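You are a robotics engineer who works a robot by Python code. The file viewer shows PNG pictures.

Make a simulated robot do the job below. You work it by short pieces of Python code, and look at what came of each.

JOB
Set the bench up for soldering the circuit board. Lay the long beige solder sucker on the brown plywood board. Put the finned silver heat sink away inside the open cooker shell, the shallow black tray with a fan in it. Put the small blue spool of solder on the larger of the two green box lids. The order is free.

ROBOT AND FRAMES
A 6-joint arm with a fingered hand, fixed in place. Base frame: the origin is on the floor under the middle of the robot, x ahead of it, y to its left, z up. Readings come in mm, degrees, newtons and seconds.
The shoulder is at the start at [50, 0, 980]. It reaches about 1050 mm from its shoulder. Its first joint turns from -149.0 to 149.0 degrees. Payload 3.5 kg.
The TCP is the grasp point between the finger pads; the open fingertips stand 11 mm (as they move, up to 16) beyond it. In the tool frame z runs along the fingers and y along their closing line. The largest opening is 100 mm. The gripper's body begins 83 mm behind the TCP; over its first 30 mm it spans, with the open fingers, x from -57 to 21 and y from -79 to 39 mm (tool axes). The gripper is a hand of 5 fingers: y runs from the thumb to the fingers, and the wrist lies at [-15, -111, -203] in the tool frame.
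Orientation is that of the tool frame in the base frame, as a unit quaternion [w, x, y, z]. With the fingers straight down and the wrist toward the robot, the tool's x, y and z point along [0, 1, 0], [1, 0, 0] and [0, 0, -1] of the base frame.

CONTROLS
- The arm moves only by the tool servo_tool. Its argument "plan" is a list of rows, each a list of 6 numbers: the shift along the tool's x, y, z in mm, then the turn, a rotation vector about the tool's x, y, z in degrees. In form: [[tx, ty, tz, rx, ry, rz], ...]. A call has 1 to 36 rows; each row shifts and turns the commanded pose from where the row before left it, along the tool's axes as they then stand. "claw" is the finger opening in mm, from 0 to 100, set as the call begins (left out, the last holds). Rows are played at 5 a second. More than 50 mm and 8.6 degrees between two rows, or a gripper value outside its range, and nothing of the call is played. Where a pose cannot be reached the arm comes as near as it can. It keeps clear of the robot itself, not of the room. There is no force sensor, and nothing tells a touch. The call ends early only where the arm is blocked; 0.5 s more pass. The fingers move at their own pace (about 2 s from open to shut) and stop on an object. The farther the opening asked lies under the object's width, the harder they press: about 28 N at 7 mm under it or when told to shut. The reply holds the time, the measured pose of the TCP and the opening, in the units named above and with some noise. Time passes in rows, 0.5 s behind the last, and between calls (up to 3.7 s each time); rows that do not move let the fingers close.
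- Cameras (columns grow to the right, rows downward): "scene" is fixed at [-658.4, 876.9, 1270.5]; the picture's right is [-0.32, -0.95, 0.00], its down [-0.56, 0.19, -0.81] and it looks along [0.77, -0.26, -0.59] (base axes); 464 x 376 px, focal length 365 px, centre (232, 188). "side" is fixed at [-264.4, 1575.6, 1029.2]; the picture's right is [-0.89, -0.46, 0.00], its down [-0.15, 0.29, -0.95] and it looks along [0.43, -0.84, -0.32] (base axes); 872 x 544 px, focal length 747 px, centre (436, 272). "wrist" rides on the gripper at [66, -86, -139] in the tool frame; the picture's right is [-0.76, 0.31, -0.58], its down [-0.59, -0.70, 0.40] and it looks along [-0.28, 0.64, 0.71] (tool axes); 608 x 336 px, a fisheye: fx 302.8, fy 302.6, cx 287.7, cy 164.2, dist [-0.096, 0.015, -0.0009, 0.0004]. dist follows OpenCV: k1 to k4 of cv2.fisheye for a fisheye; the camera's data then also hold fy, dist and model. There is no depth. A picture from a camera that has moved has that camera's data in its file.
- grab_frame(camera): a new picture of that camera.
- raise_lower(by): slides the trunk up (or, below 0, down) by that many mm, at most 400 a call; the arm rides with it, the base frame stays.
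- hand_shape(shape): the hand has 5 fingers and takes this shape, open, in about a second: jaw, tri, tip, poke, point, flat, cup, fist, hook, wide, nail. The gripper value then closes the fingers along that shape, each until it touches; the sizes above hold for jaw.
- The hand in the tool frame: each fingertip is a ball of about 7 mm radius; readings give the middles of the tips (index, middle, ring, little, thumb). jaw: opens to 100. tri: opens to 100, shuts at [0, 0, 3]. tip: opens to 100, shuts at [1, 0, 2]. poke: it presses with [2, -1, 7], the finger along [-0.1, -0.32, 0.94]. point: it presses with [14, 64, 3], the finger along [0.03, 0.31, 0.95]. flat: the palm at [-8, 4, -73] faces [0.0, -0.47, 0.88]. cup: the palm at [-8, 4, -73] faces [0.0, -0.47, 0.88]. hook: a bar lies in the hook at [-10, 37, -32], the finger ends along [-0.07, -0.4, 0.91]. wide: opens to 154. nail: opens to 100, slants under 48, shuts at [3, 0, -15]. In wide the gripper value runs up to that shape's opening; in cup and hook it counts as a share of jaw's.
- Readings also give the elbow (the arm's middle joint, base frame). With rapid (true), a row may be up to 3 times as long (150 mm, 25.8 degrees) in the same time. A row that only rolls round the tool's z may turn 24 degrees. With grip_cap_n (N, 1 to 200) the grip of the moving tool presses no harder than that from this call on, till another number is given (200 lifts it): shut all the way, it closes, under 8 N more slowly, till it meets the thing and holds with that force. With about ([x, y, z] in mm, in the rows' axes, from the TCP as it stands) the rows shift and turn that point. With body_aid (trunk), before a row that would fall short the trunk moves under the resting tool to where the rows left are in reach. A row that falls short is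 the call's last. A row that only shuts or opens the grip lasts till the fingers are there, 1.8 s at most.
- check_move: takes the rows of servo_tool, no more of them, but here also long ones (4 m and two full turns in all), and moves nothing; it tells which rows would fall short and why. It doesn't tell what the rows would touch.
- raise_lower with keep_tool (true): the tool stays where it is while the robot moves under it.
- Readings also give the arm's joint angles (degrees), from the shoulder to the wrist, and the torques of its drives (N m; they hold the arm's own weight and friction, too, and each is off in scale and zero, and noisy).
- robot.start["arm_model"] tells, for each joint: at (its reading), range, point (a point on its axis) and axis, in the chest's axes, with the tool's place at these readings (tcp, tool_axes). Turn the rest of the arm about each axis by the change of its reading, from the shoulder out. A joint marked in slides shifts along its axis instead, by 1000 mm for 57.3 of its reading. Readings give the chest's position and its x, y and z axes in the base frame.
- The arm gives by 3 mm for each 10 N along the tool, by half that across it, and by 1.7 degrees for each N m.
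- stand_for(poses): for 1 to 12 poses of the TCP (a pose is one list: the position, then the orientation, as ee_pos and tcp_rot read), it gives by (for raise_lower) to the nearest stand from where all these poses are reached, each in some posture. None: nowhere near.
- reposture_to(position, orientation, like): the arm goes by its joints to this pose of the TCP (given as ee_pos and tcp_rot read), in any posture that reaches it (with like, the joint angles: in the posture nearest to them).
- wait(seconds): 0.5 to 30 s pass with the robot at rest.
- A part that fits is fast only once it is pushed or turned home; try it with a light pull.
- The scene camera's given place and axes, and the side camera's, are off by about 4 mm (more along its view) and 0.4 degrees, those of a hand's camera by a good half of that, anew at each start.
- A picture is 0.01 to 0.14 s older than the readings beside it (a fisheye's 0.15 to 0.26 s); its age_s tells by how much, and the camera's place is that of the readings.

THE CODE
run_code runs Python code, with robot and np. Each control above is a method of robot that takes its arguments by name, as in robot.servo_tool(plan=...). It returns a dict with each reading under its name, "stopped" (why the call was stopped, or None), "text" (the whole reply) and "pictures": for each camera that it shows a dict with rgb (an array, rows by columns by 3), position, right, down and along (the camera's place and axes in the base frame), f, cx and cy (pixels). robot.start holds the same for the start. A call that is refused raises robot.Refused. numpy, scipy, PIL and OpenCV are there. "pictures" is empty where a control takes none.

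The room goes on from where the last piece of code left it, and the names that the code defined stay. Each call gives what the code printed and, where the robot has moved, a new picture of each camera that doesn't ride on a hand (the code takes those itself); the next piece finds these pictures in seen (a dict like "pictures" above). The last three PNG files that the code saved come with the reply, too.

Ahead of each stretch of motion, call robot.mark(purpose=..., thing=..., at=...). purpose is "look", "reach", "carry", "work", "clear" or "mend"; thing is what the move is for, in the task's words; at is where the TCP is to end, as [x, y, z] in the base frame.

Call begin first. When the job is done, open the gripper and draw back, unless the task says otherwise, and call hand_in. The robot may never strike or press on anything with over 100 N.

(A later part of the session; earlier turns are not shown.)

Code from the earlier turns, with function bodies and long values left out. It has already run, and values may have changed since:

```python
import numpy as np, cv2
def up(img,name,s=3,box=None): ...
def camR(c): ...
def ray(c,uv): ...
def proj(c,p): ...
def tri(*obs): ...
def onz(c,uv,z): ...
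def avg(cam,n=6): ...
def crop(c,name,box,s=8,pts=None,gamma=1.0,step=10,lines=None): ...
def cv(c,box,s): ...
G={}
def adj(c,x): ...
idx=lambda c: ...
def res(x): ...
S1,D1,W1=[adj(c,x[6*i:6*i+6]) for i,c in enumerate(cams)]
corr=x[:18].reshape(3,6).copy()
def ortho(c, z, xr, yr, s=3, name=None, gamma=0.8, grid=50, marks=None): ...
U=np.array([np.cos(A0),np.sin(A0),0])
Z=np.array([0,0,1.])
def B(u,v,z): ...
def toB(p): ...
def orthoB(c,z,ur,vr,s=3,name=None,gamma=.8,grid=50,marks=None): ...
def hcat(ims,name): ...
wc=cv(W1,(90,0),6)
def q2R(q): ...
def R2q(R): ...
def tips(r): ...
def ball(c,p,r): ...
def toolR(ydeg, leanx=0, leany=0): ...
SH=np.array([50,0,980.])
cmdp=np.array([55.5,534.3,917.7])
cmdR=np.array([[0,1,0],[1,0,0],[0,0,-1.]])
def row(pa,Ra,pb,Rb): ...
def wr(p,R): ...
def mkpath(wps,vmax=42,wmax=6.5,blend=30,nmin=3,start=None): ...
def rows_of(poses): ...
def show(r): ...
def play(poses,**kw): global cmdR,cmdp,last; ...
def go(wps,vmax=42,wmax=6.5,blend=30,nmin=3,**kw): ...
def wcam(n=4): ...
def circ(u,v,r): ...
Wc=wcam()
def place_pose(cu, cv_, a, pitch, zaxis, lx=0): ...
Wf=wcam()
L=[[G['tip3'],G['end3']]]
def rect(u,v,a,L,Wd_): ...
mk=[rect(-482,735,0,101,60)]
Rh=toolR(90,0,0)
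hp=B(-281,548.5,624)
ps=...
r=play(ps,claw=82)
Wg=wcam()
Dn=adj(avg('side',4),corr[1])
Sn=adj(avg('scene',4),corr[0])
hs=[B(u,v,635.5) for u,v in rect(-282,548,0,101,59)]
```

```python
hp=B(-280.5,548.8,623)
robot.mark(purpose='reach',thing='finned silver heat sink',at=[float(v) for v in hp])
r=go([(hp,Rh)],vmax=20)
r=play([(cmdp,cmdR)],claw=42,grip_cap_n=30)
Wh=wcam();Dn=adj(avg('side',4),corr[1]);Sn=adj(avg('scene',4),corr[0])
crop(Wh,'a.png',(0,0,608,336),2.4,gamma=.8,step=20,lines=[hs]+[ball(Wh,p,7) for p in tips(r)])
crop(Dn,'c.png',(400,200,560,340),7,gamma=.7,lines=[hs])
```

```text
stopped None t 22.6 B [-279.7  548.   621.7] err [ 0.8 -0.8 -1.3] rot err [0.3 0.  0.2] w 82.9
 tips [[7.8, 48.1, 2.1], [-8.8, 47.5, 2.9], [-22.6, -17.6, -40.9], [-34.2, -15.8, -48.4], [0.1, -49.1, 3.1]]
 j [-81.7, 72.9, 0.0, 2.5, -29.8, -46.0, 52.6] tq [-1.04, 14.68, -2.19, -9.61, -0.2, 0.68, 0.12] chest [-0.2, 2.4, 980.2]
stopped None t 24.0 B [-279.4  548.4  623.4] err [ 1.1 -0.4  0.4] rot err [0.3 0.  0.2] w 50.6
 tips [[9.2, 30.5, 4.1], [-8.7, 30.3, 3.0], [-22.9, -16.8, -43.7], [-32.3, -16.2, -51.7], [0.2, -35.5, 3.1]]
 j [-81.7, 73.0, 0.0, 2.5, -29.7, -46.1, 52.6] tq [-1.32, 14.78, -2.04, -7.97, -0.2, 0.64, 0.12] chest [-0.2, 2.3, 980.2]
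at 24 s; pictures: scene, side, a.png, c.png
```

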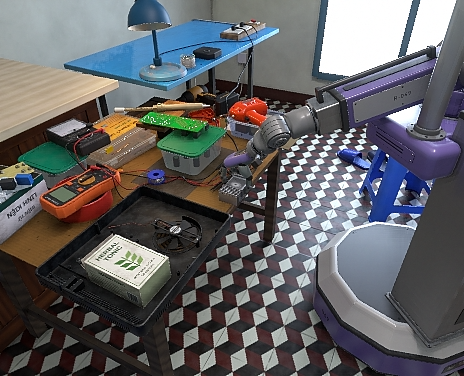

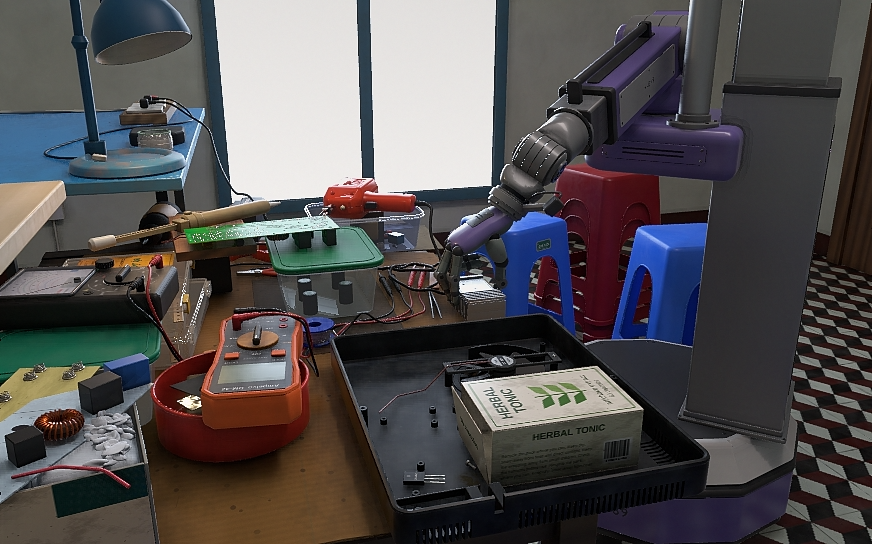

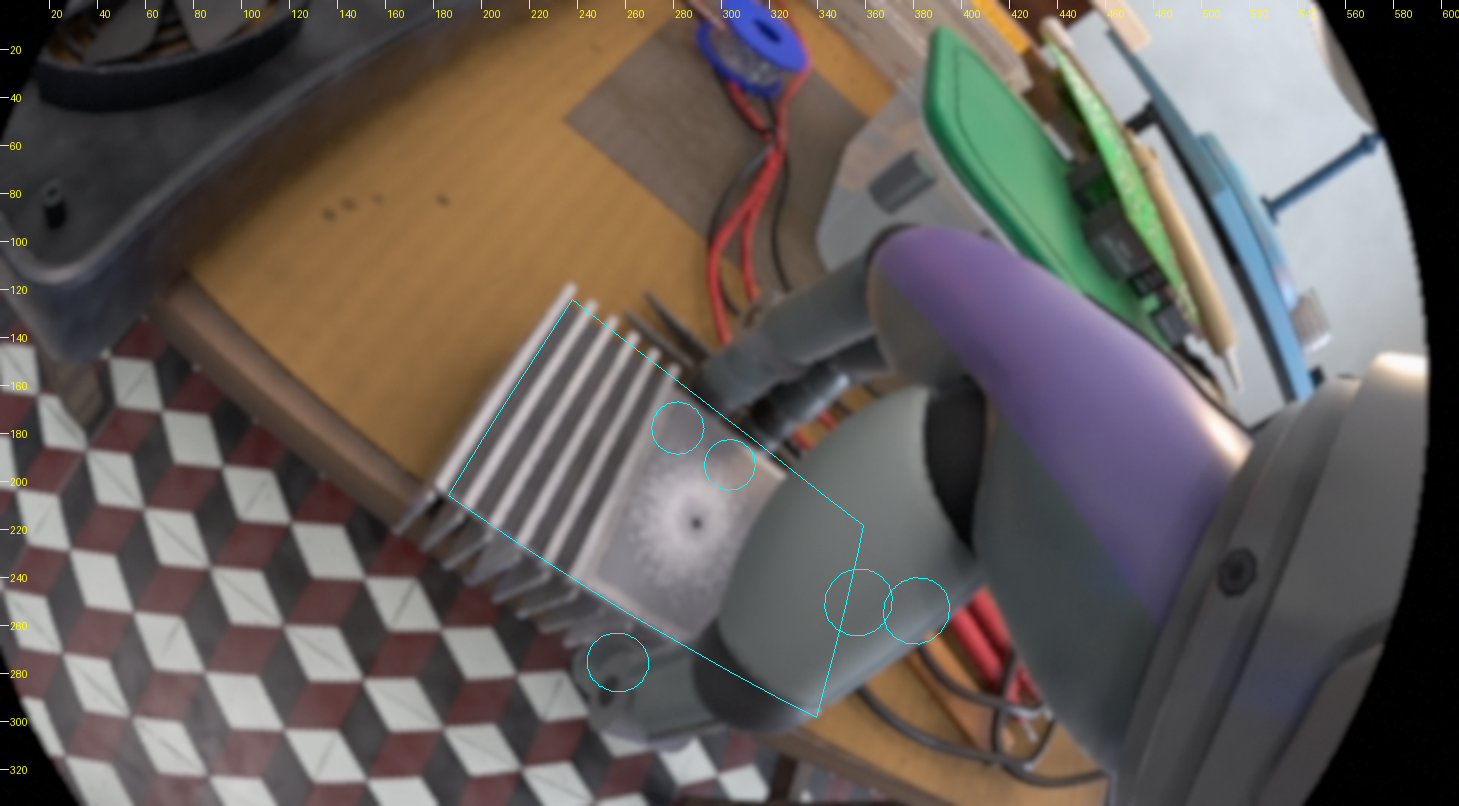

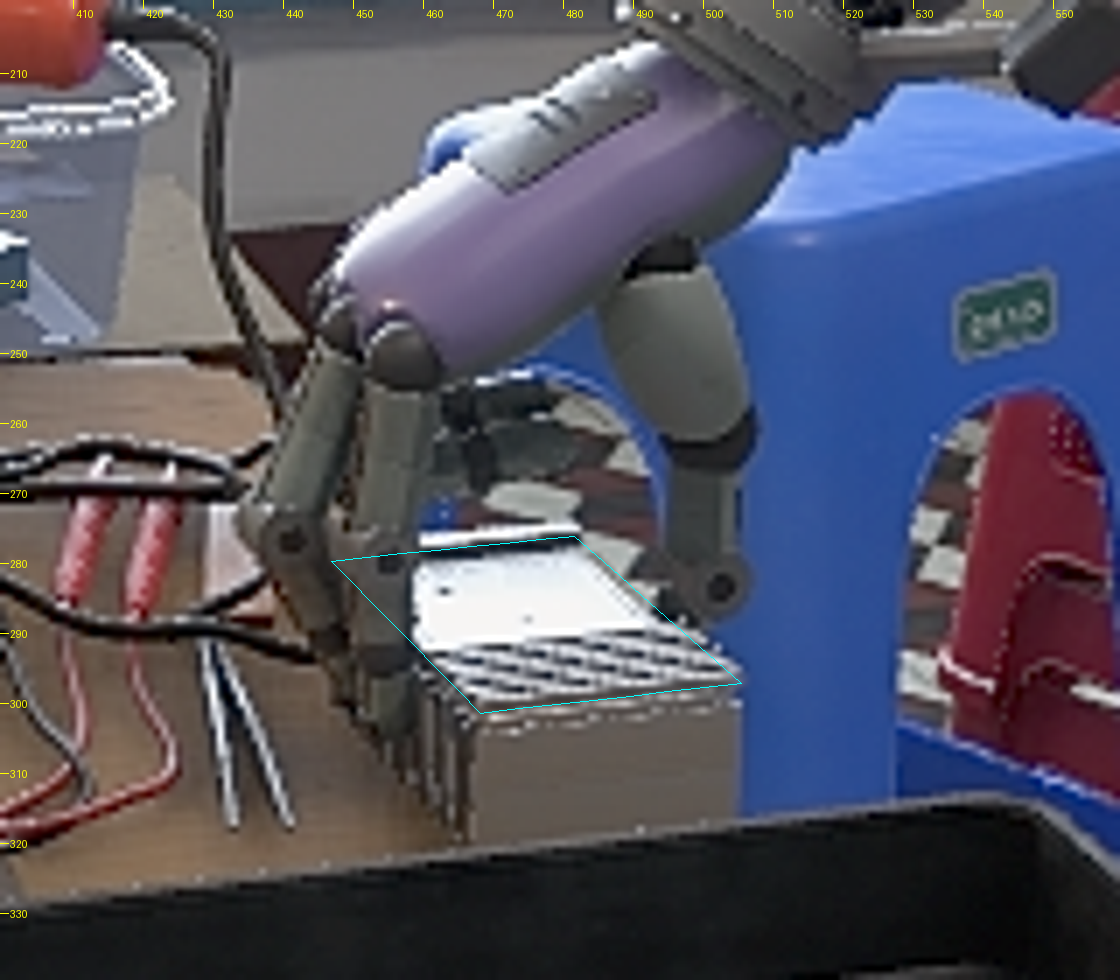

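```python
Rt=toolR(88.7,0,0);tp_=B(-473.5,733.5,626)
robot.mark(purpose='carry',thing='finned silver heat sink',at=[float(v) for v in tp_])
ps=mkpath([(hp+Z*68-U*6,Rh),(B(-375,630,705),toolR(89.4)),(B(-466,726,697),Rt),(tp_+Z*50,Rt)],vmax=32,blend=36)
for p,R in ps: print(toB(p))
r=play(ps)
Wi=wcam();Dn=adj(avg('side',4),corr[1]);Sn=adj(avg('scene',4),corr[0])
def inhand(pts,p_old,R_old): return [cmdp+cmdR@R_old.T@(np.array(q)-p_old) for q in pts]
hsn=inhand(hs,hp,Rh);foot=[np.r_[q[:2],603] for q in hsn]
tray=[G[k] for k in('tray near left','tray far left','tray far right')]
crop(Wi,'a.png',(0,0,608,336),2.4,gamma=.7,step=20,lines=[hsn,foot,tray])
crop(Dn,'b.png',(310,230,500,420),6.5,gamma=.6,lines=[hsn,foot,tray])
crop(Sn,'c.png',(100,140,220,250),10,gamma=.6,lines=[hsn,foot,tray])
```

```text
[-281.4  548.8  633.1]
[-283.9  549.   659.1]
[-291.1  553.6  684.6]
[-309.7  570.1  694.4]
[-332.7  591.1  698.3]
[-355.8  612.4  701.9]
[-378.5  634.2  703.8]
[-400.4  656.8  702.7]
[-422.1  679.7  700.9]
[-443.7  702.5  698.7]
[-461.5  721.2  692.6]
[-470.7  730.6  681.2]
[-473.5  733.5  676. ]
stopped None t 27.0 B [-473.7  733.9  674.4] err [-0.2  0.4 -1.6] rot err [-0.1 -0.2 -0.2] w 46.2
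 tips [[8.7, 28.4, 4.1], [-8.5, 29.4, 2.6], [-23.1, -19.0, -54.8], [-32.0, -17.0, -62.7], [1.0, -35.5, 3.7]]
 j [-85.2, 82.5, 0.0, 16.8, -28.7, -56.4, 51.9] tq [-1.23, 22.87, -2.0, -4.56, -0.42, 0.83, 0.23] chest [-0.6, 2.7, 978.6]
at 27 s; pictures: scene, side, a.png, b.png, c.png
```

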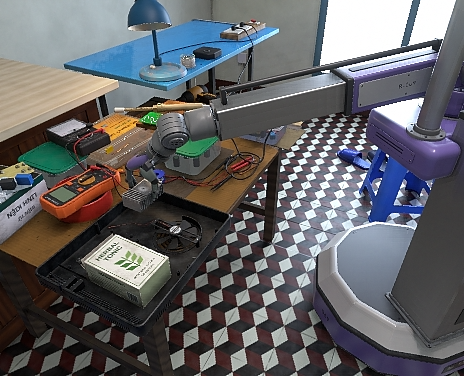

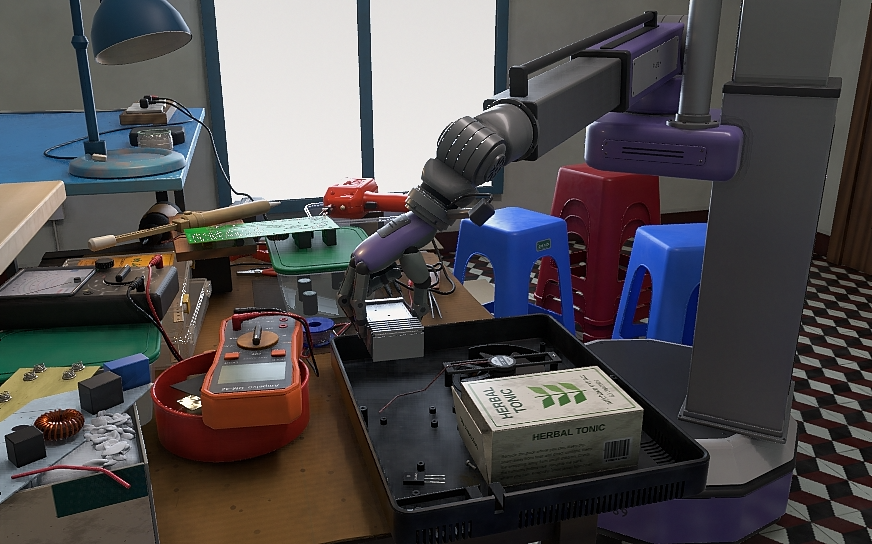

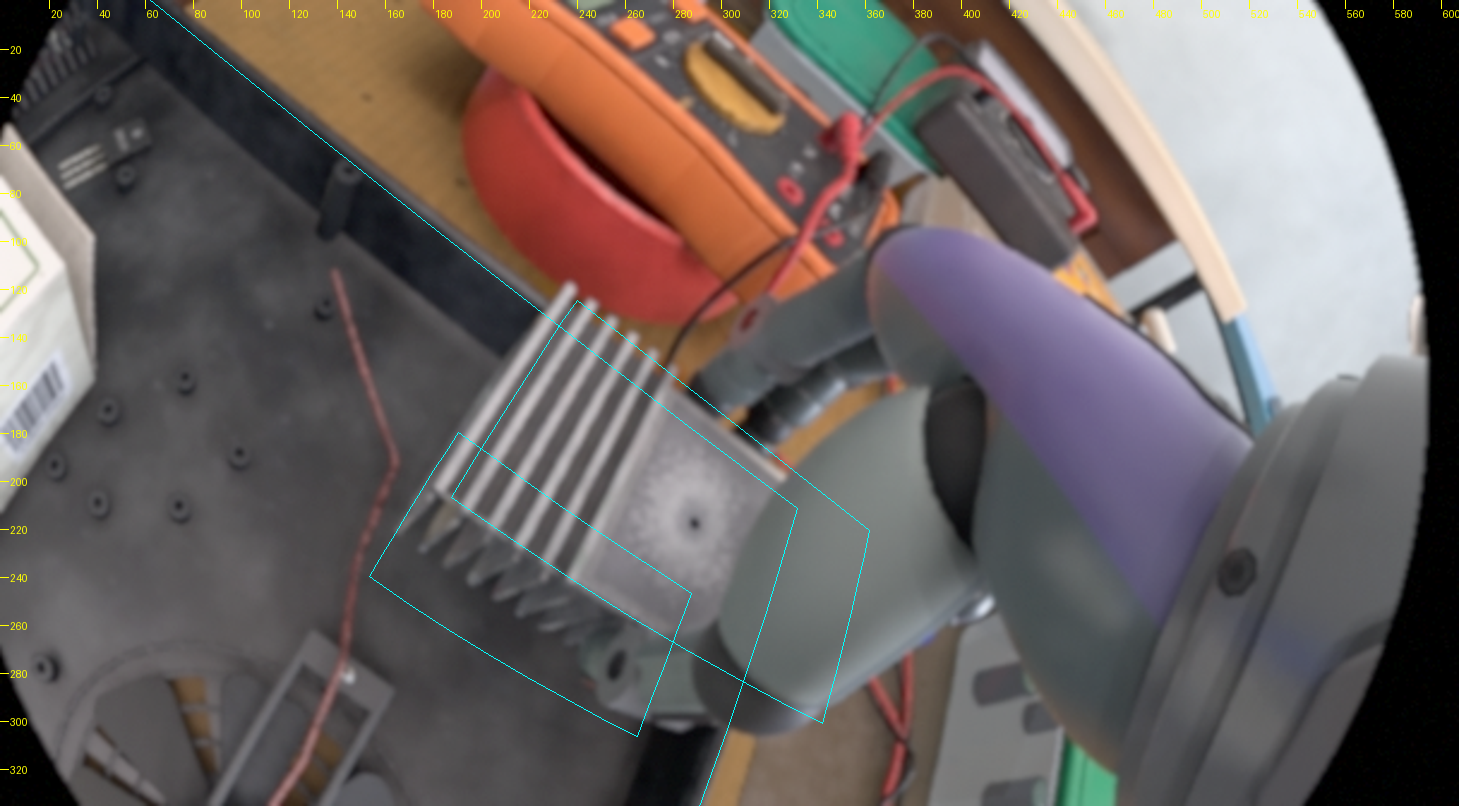

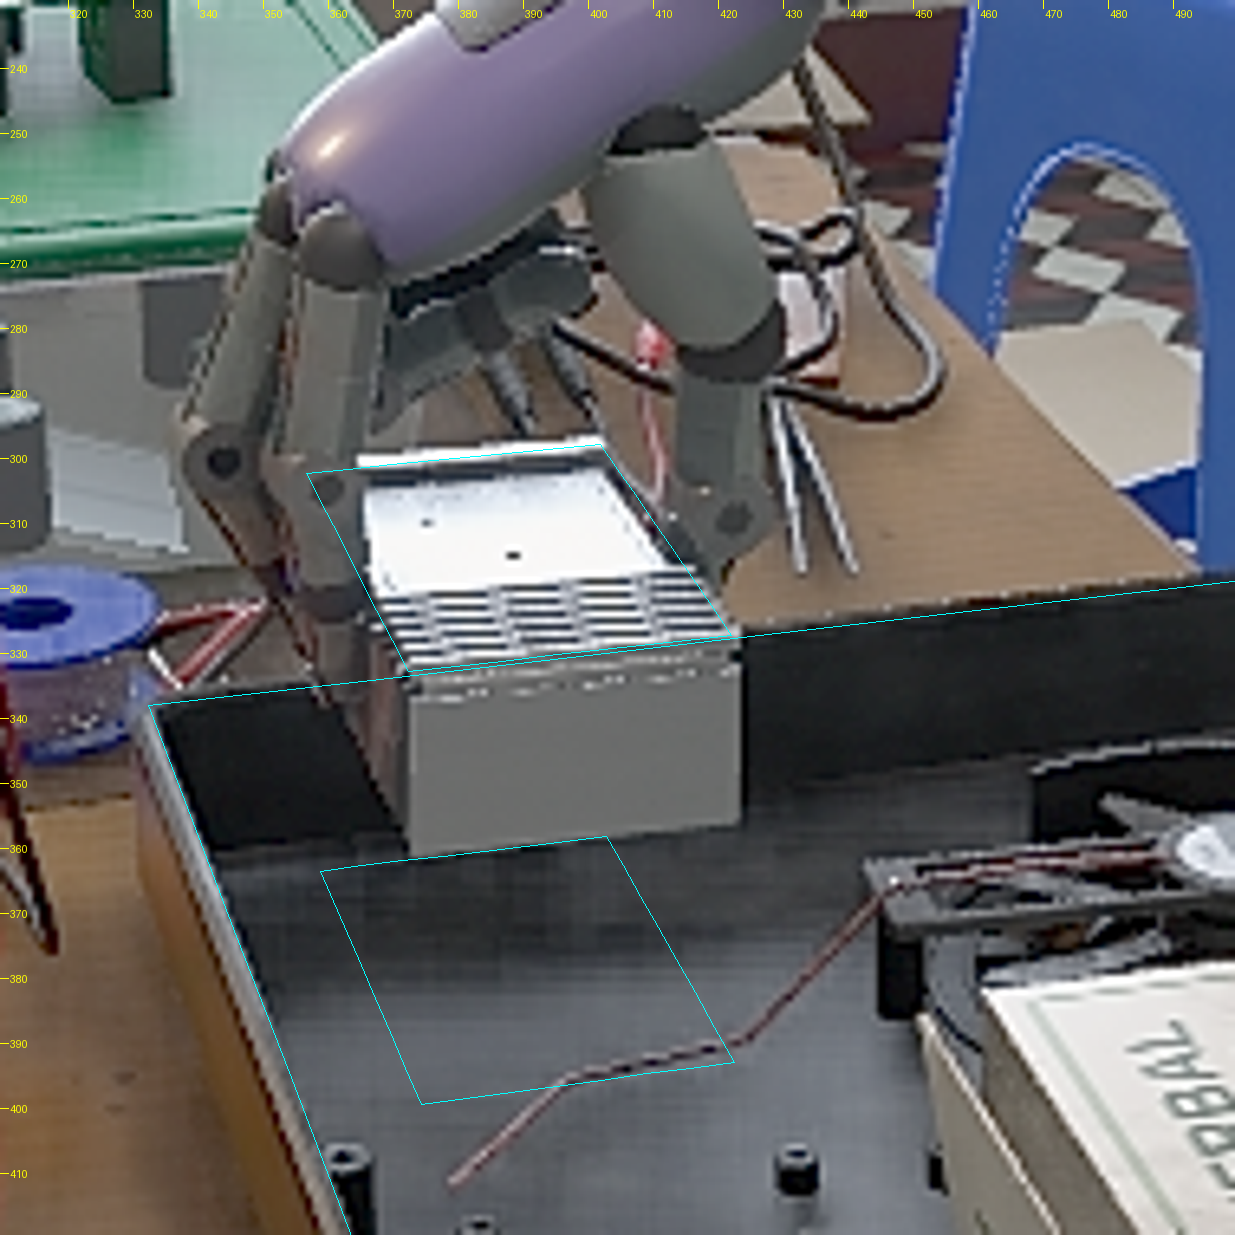

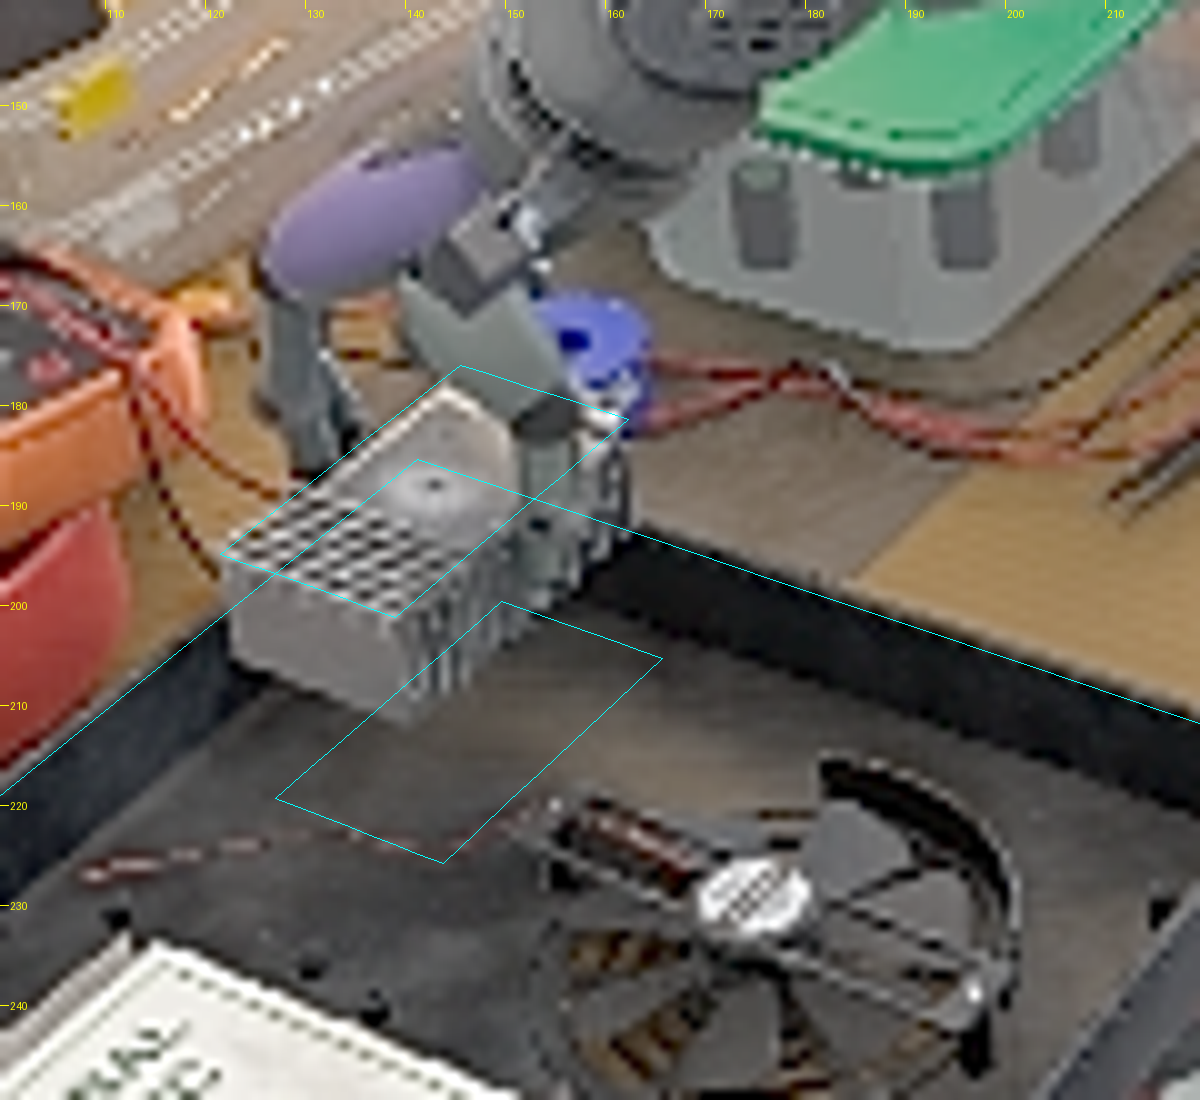

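```python
tp_=B(-472.5,734.3,625.6)
robot.mark(purpose='carry',thing='finned silver heat sink',at=[float(v) for v in tp_])
r=go([(tp_,Rt)],vmax=11)
Wj=wcam();Dn=adj(avg('side',4),corr[1]);Sn=adj(avg('scene',4),corr[0])
hsn=inhand(hs,hp,Rh);foot=[np.r_[q[:2],603] for q in hsn]
crop(Wj,'a.png',(0,0,608,336),2.4,gamma=.7,step=20,lines=[hsn])
crop(Dn,'b.png',(310,260,500,420),6.5,gamma=.6,lines=[hsn,foot])
crop(Sn,'c.png',(100,150,220,250),10,gamma=.6,lines=[hsn,foot])
```

```text
stopped None t 28.6 B [-472.8  733.7  627.3] err [-0.3 -0.6  1.7] rot err [-0.2 -0.1 -0.2] w 46.5
 tips [[8.7, 28.4, 4.1], [-8.5, 29.4, 2.6], [-23.1, -19.0, -54.8], [-32.0, -17.0, -62.7], [1.0, -35.5, 3.7]]
 j [-85.2, 79.1, 0.0, 17.2, -29.8, -53.2, 53.9] tq [-0.86, 19.32, -1.96, -5.76, -0.14, 0.5, 0.07] chest [-0.6, 2.4, 978.7]
at 29 s; pictures: scene, side, a.png, b.png, c.png
```

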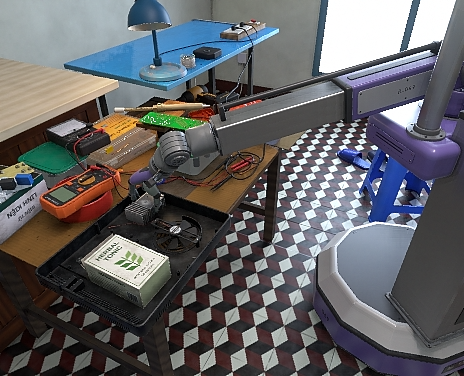

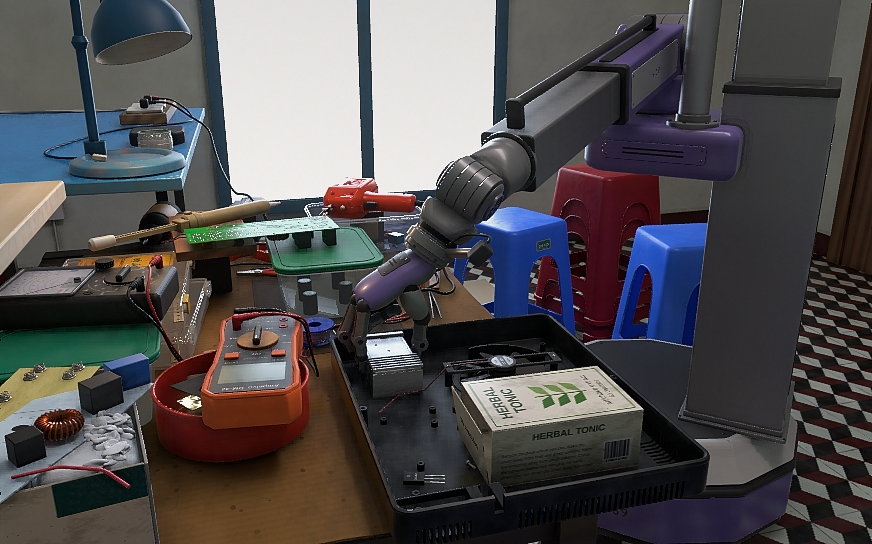

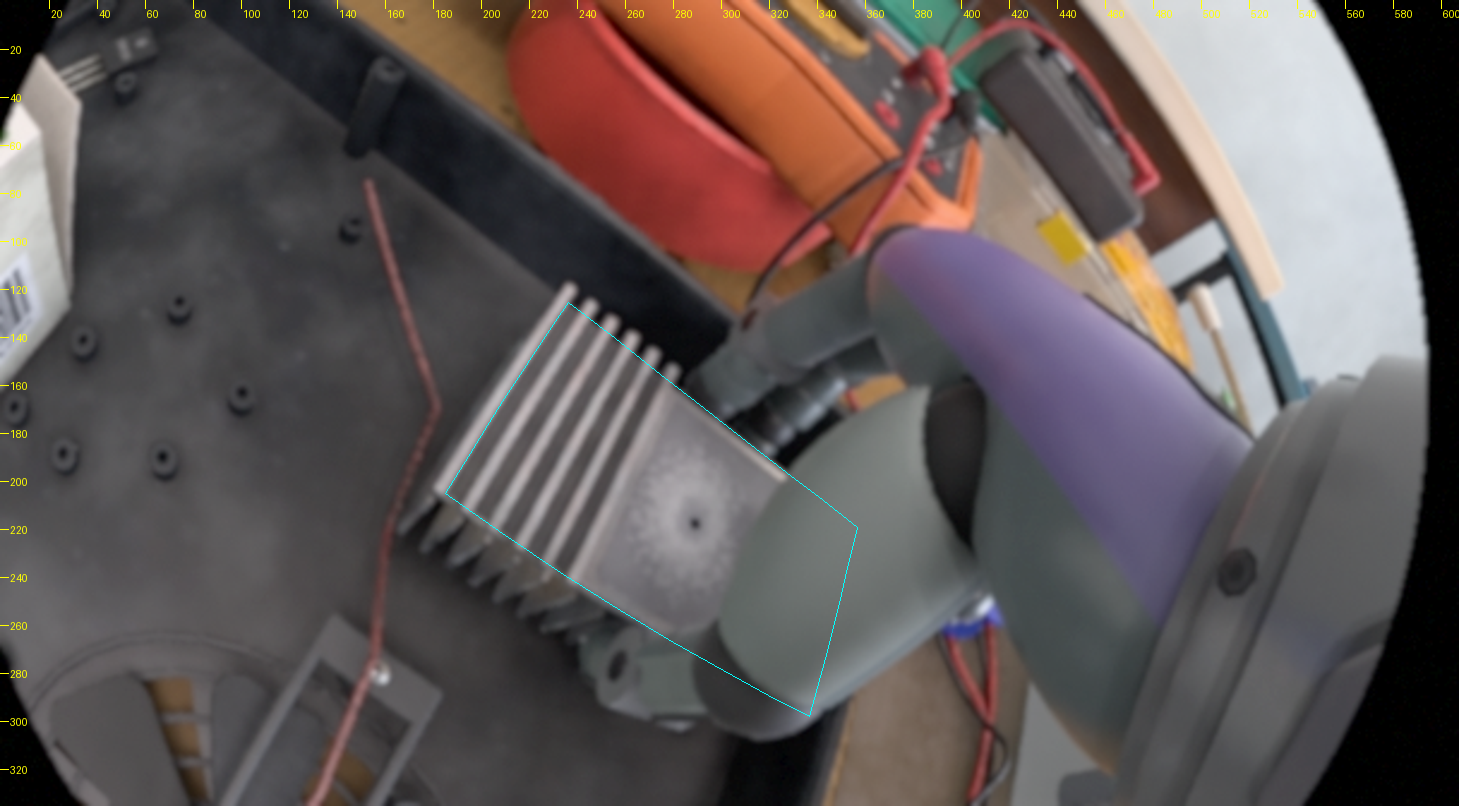

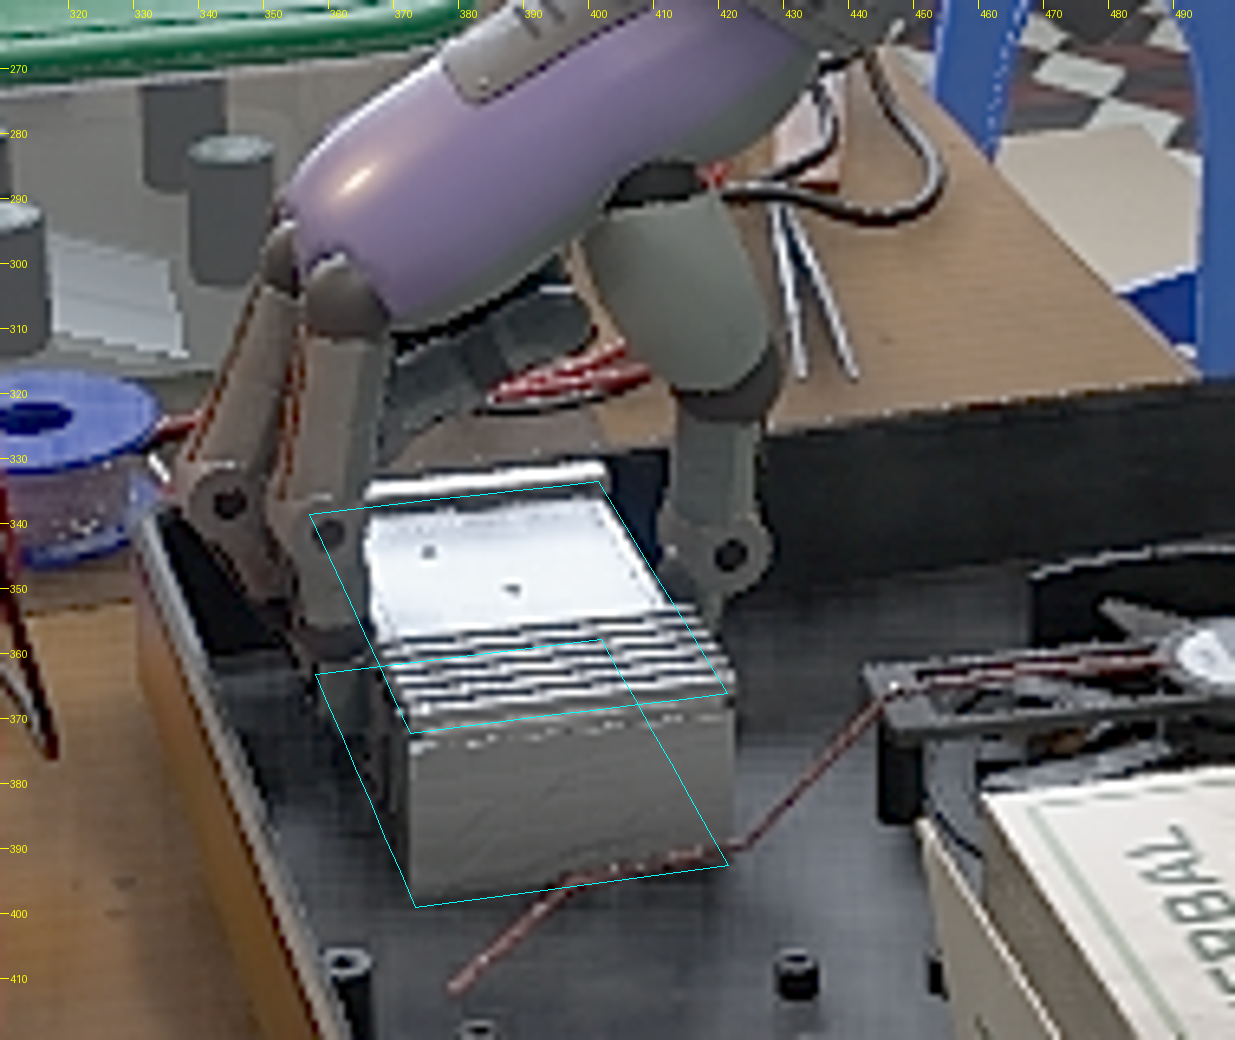

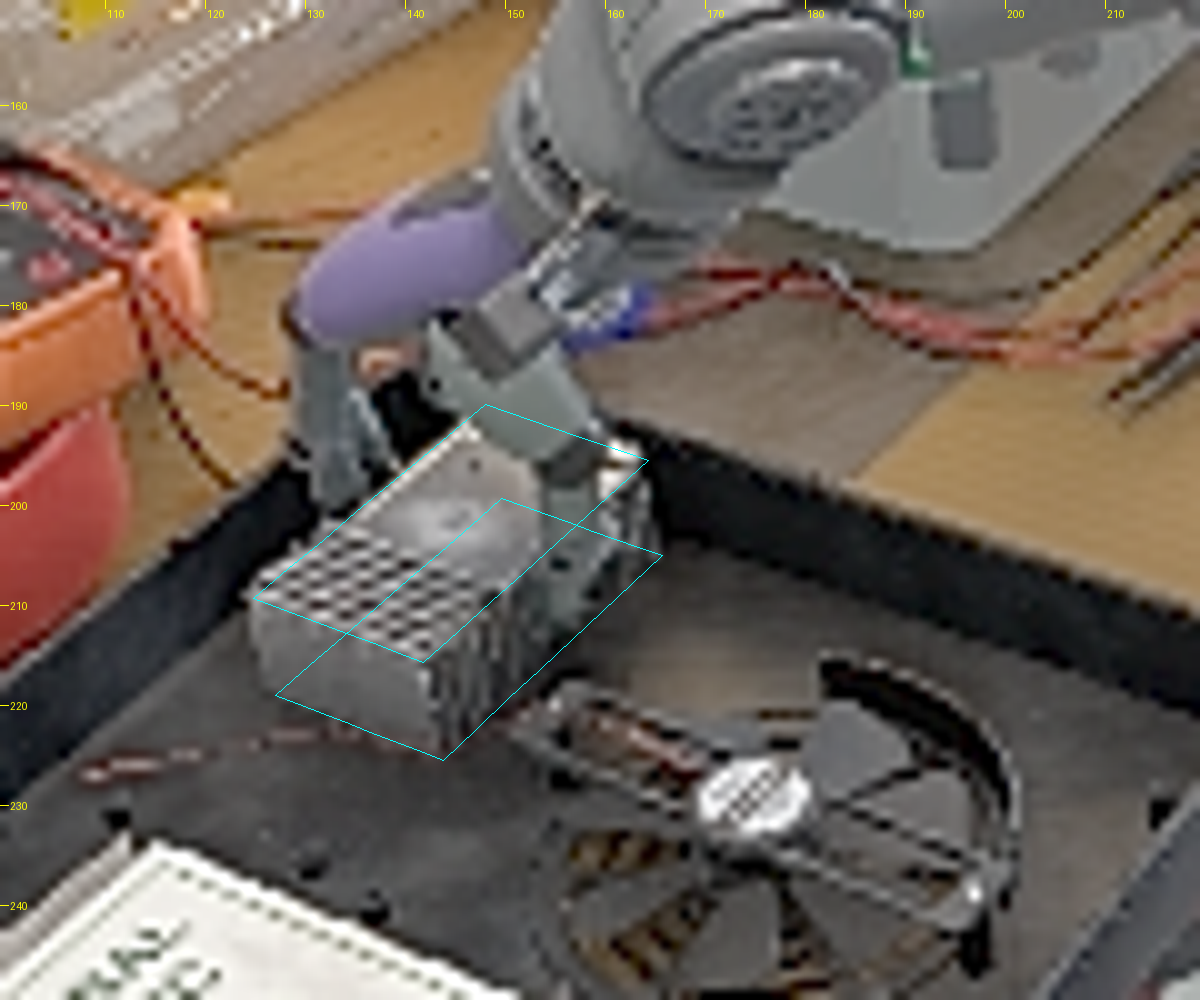

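```python
robot.mark(purpose='clear',thing='finned silver heat sink',at=[float(v) for v in cmdp+Z*55])
r=play([(cmdp,cmdR)],claw=72)
Rs_=toolR(104,0,10);sp=B(-330,803.5,618.5)
ps=mkpath([(cmdp+Z*58,cmdR),(B(-400,770,695),toolR(97,0,5)),(sp+Z*55-U*3,Rs_)],vmax=30,blend=30)
for p,R in ps: print(toB(p),round(np.linalg.norm(wr(p,R)-SH)))
print(robot.check_move(plan=rows_of(ps+[(sp,Rs_)]))['text'][:100])
robot.mark(purpose='reach',thing='small blue spool of solder',at=[float(v) for v in sp])
r=play(ps)
Wk=wcam();Dn=adj(avg('side',4),corr[1]);Sn=adj(avg('scene',4),corr[0])
spl=[[B(u,v,z) for u,v in circ(-330,803.5,27)] for z in(627.3,601)]
crop(Wk,'a.png',(0,0,608,336),2.4,gamma=.8,step=20,lines=spl)
crop(Dn,'b.png',(250,200,500,420),5.5,gamma=.6,lines=spl)
crop(Sn,'c.png',(100,120,220,250),9,gamma=.6,lines=spl)
```

```text
stopped None t 30.4 B [-473.6  735.   624.8] err [-1.1  0.7 -0.8] rot err [-0.2 -0.1 -0.2] w 71.6
 tips [[9.0, 42.5, 3.1], [-8.6, 43.6, 3.8], [-22.9, -16.2, -40.7], [-32.4, -15.7, -49.2], [0.3, -43.0, 2.2]]
 j [-85.2, 78.9, 0.0, 17.2, -29.9, -53.1, 54.0] tq [-1.56, 21.53, -2.03, -5.94, -0.25, 0.63, 0.17] chest [-0.6, 2.5, 978.6]
[-472.5  734.3  634.4] 782
[-472.3  734.4  657.1] 778
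[-466.7  737.2  679.1] 773
[-446.9  746.9  687.5] 768
[-422.7  758.8  691.3] 763
[-398.5  770.8  692.4] 759
[-374.7  782.7  686.8] 757
[-353.2  793.4  680. ] 756
[-338.3  800.8  675.2] 756
[-333.   803.5  673.5] 756
every row is in reach
fingertips at the last pose, as now bent (base frame): [[349.0, 843.0, 613.0],
stopped None t 33.4 B [-333.9  803.7  672.7] err [-0.9  0.2 -0.8] rot err [ 0.1 -0.1  0.1] w 71.6
 tips [[9.0, 42.5, 3.1], [-8.6, 43.6, 3.8], [-24.4, -15.9, -41.0], [-32.4, -15.7, -49.2], [0.3, -43.0, 2.2]]
 j [-73.9, 82.2, 0.0, 15.7, -22.3, -49.6, 21.2] tq [-1.67, 21.38, -1.99, -3.94, -0.19, 0.73, 0.19] chest [-0.3, 2.4, 978.6]
at 33 s; pictures: scene, side, a.png, b.png, c.png
```

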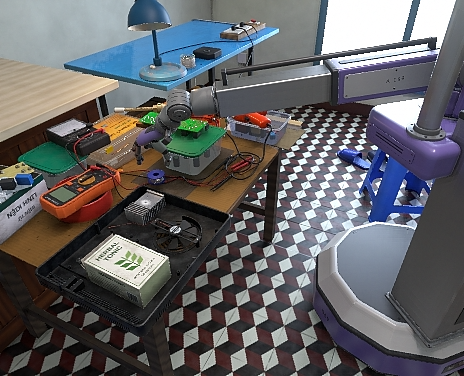

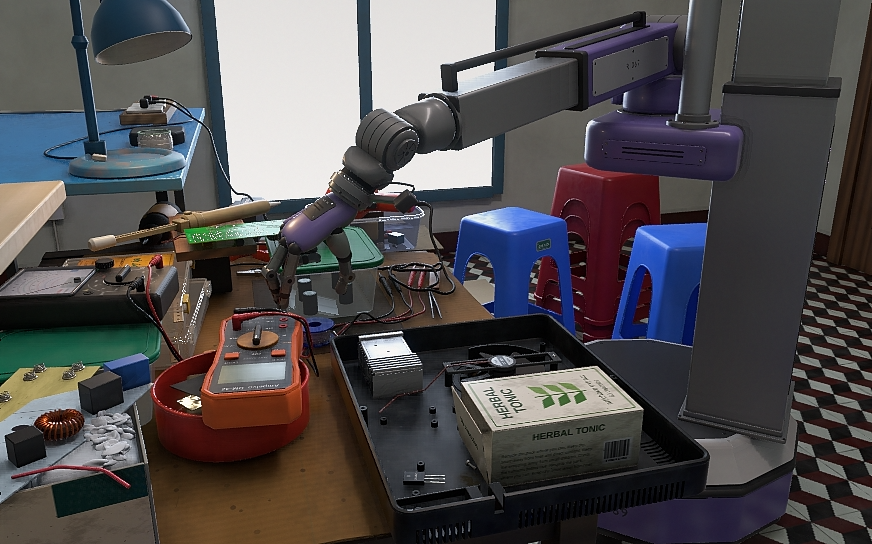

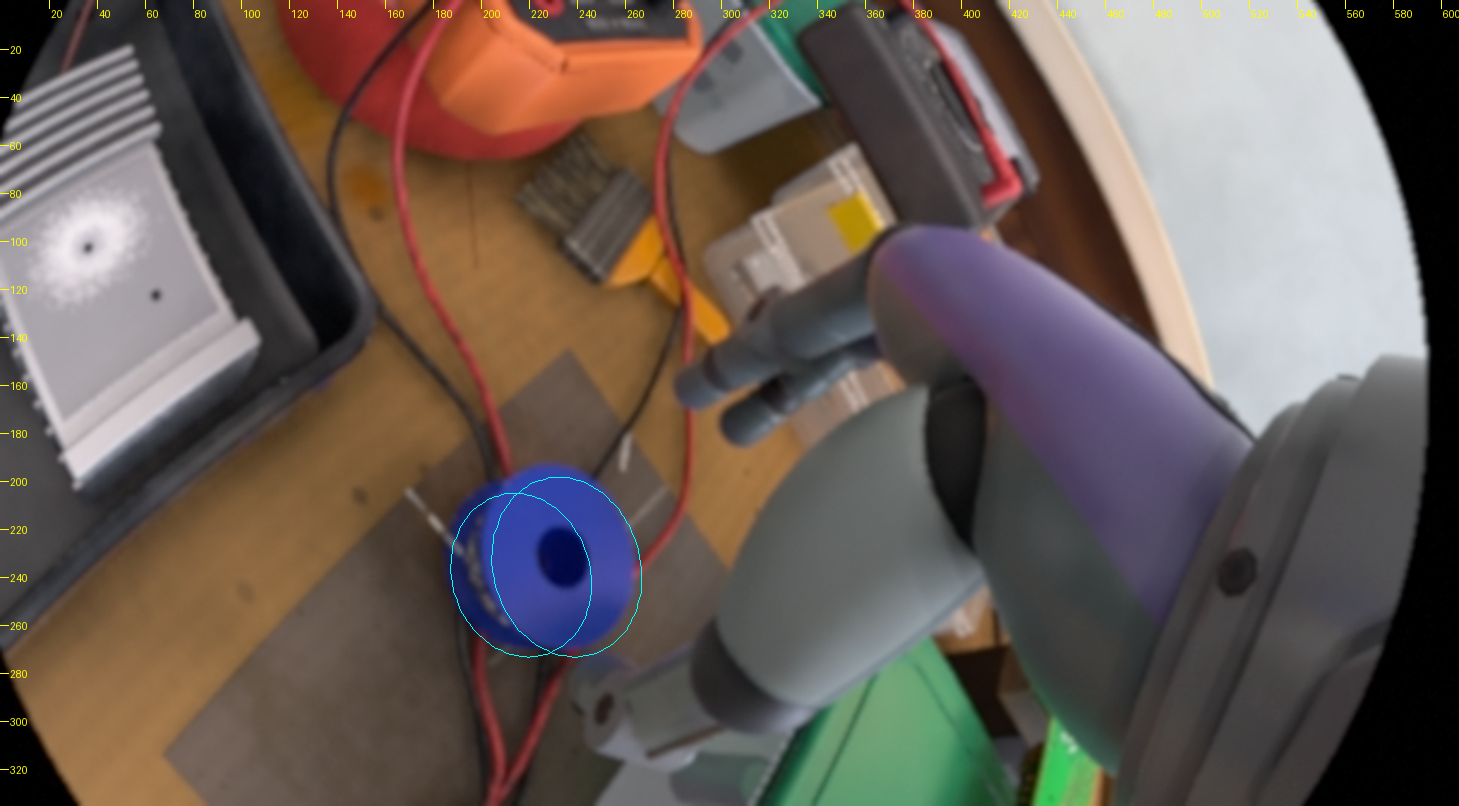

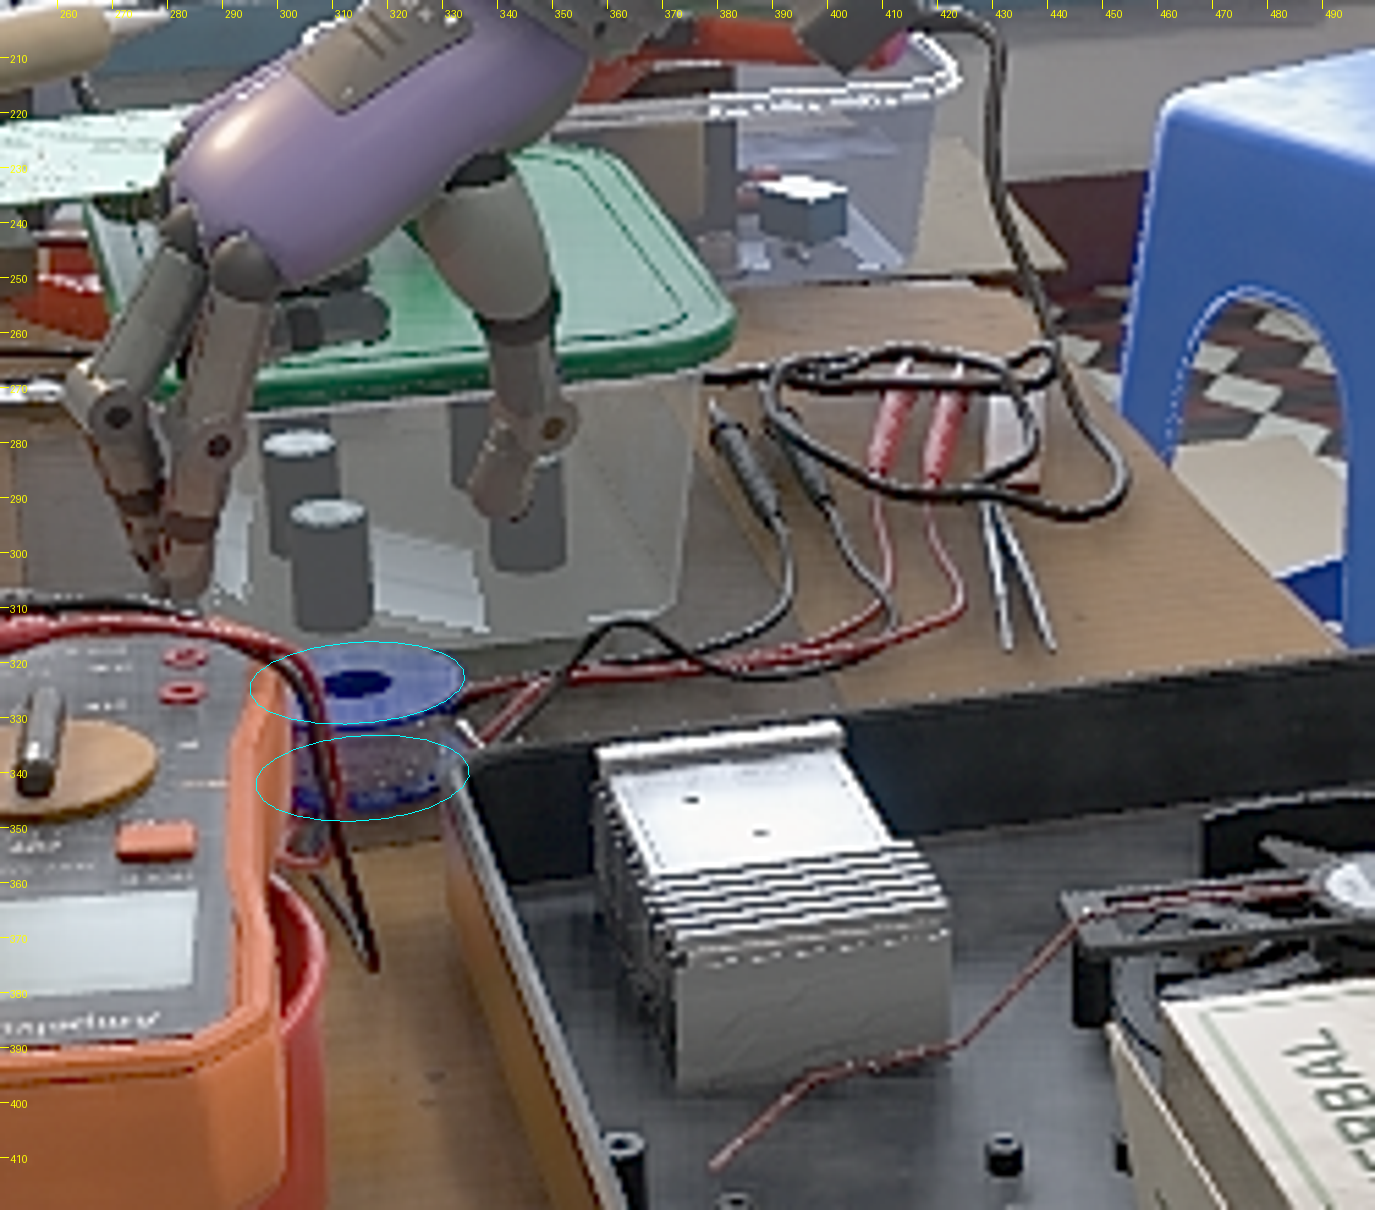

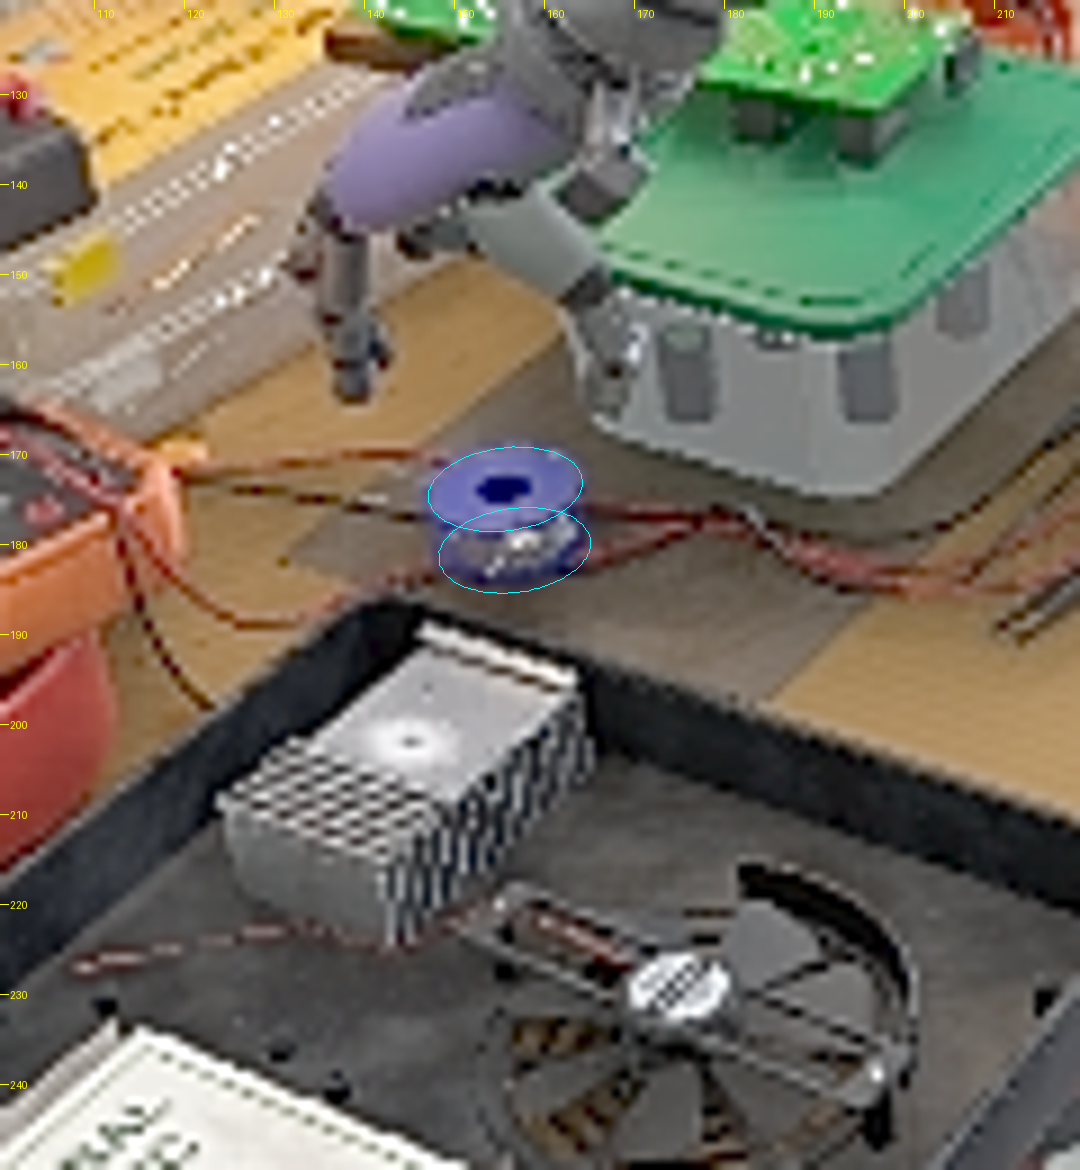

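```python
wk=cv(Wk,(0,0),2.4);wg=cv(Wg,(0,0),2.4);dn=cv(Dn,(250,200),5.5);sn=cv(Sn,(100,120),9)
p,e=tri(wk(563,557),wg(697,108),dn(358,683),sn(504,488),wc(288,343));print(toB(p),e)
print(toB(onz(*wk(563,557),627.3)))
sp=B(-331.5,804,618.5)
mk=[circ(*toB(sp+Rs_@np.array(t))[:2],7) for t in ([9,42.5,3],[-8.6,43.6,3.8],[0.3,-43,2.2])]+[circ(-331.5,804,27)]
hcat([orthoB(c,603,(-390,-260),(710,890),3.8,gamma=.7,marks=mk) for c in (Wk,Wg,Wh)],'a.png')
hcat([orthoB(c,603,(-390,-260),(710,890),3.8,gamma=.7,marks=mk) for c in (W1,Sn,Dn)],'b.png')
crop(Wh,'c.png',(260,0,370,90),12,gamma=.7)
```

```text
[-331.6  803.6  628.4] [2.7, 1.5, 0.6, 0.6, 1.9]
[-334.1  803.3  627.3]
at 33 s; pictures: a.png, b.png, c.png
```

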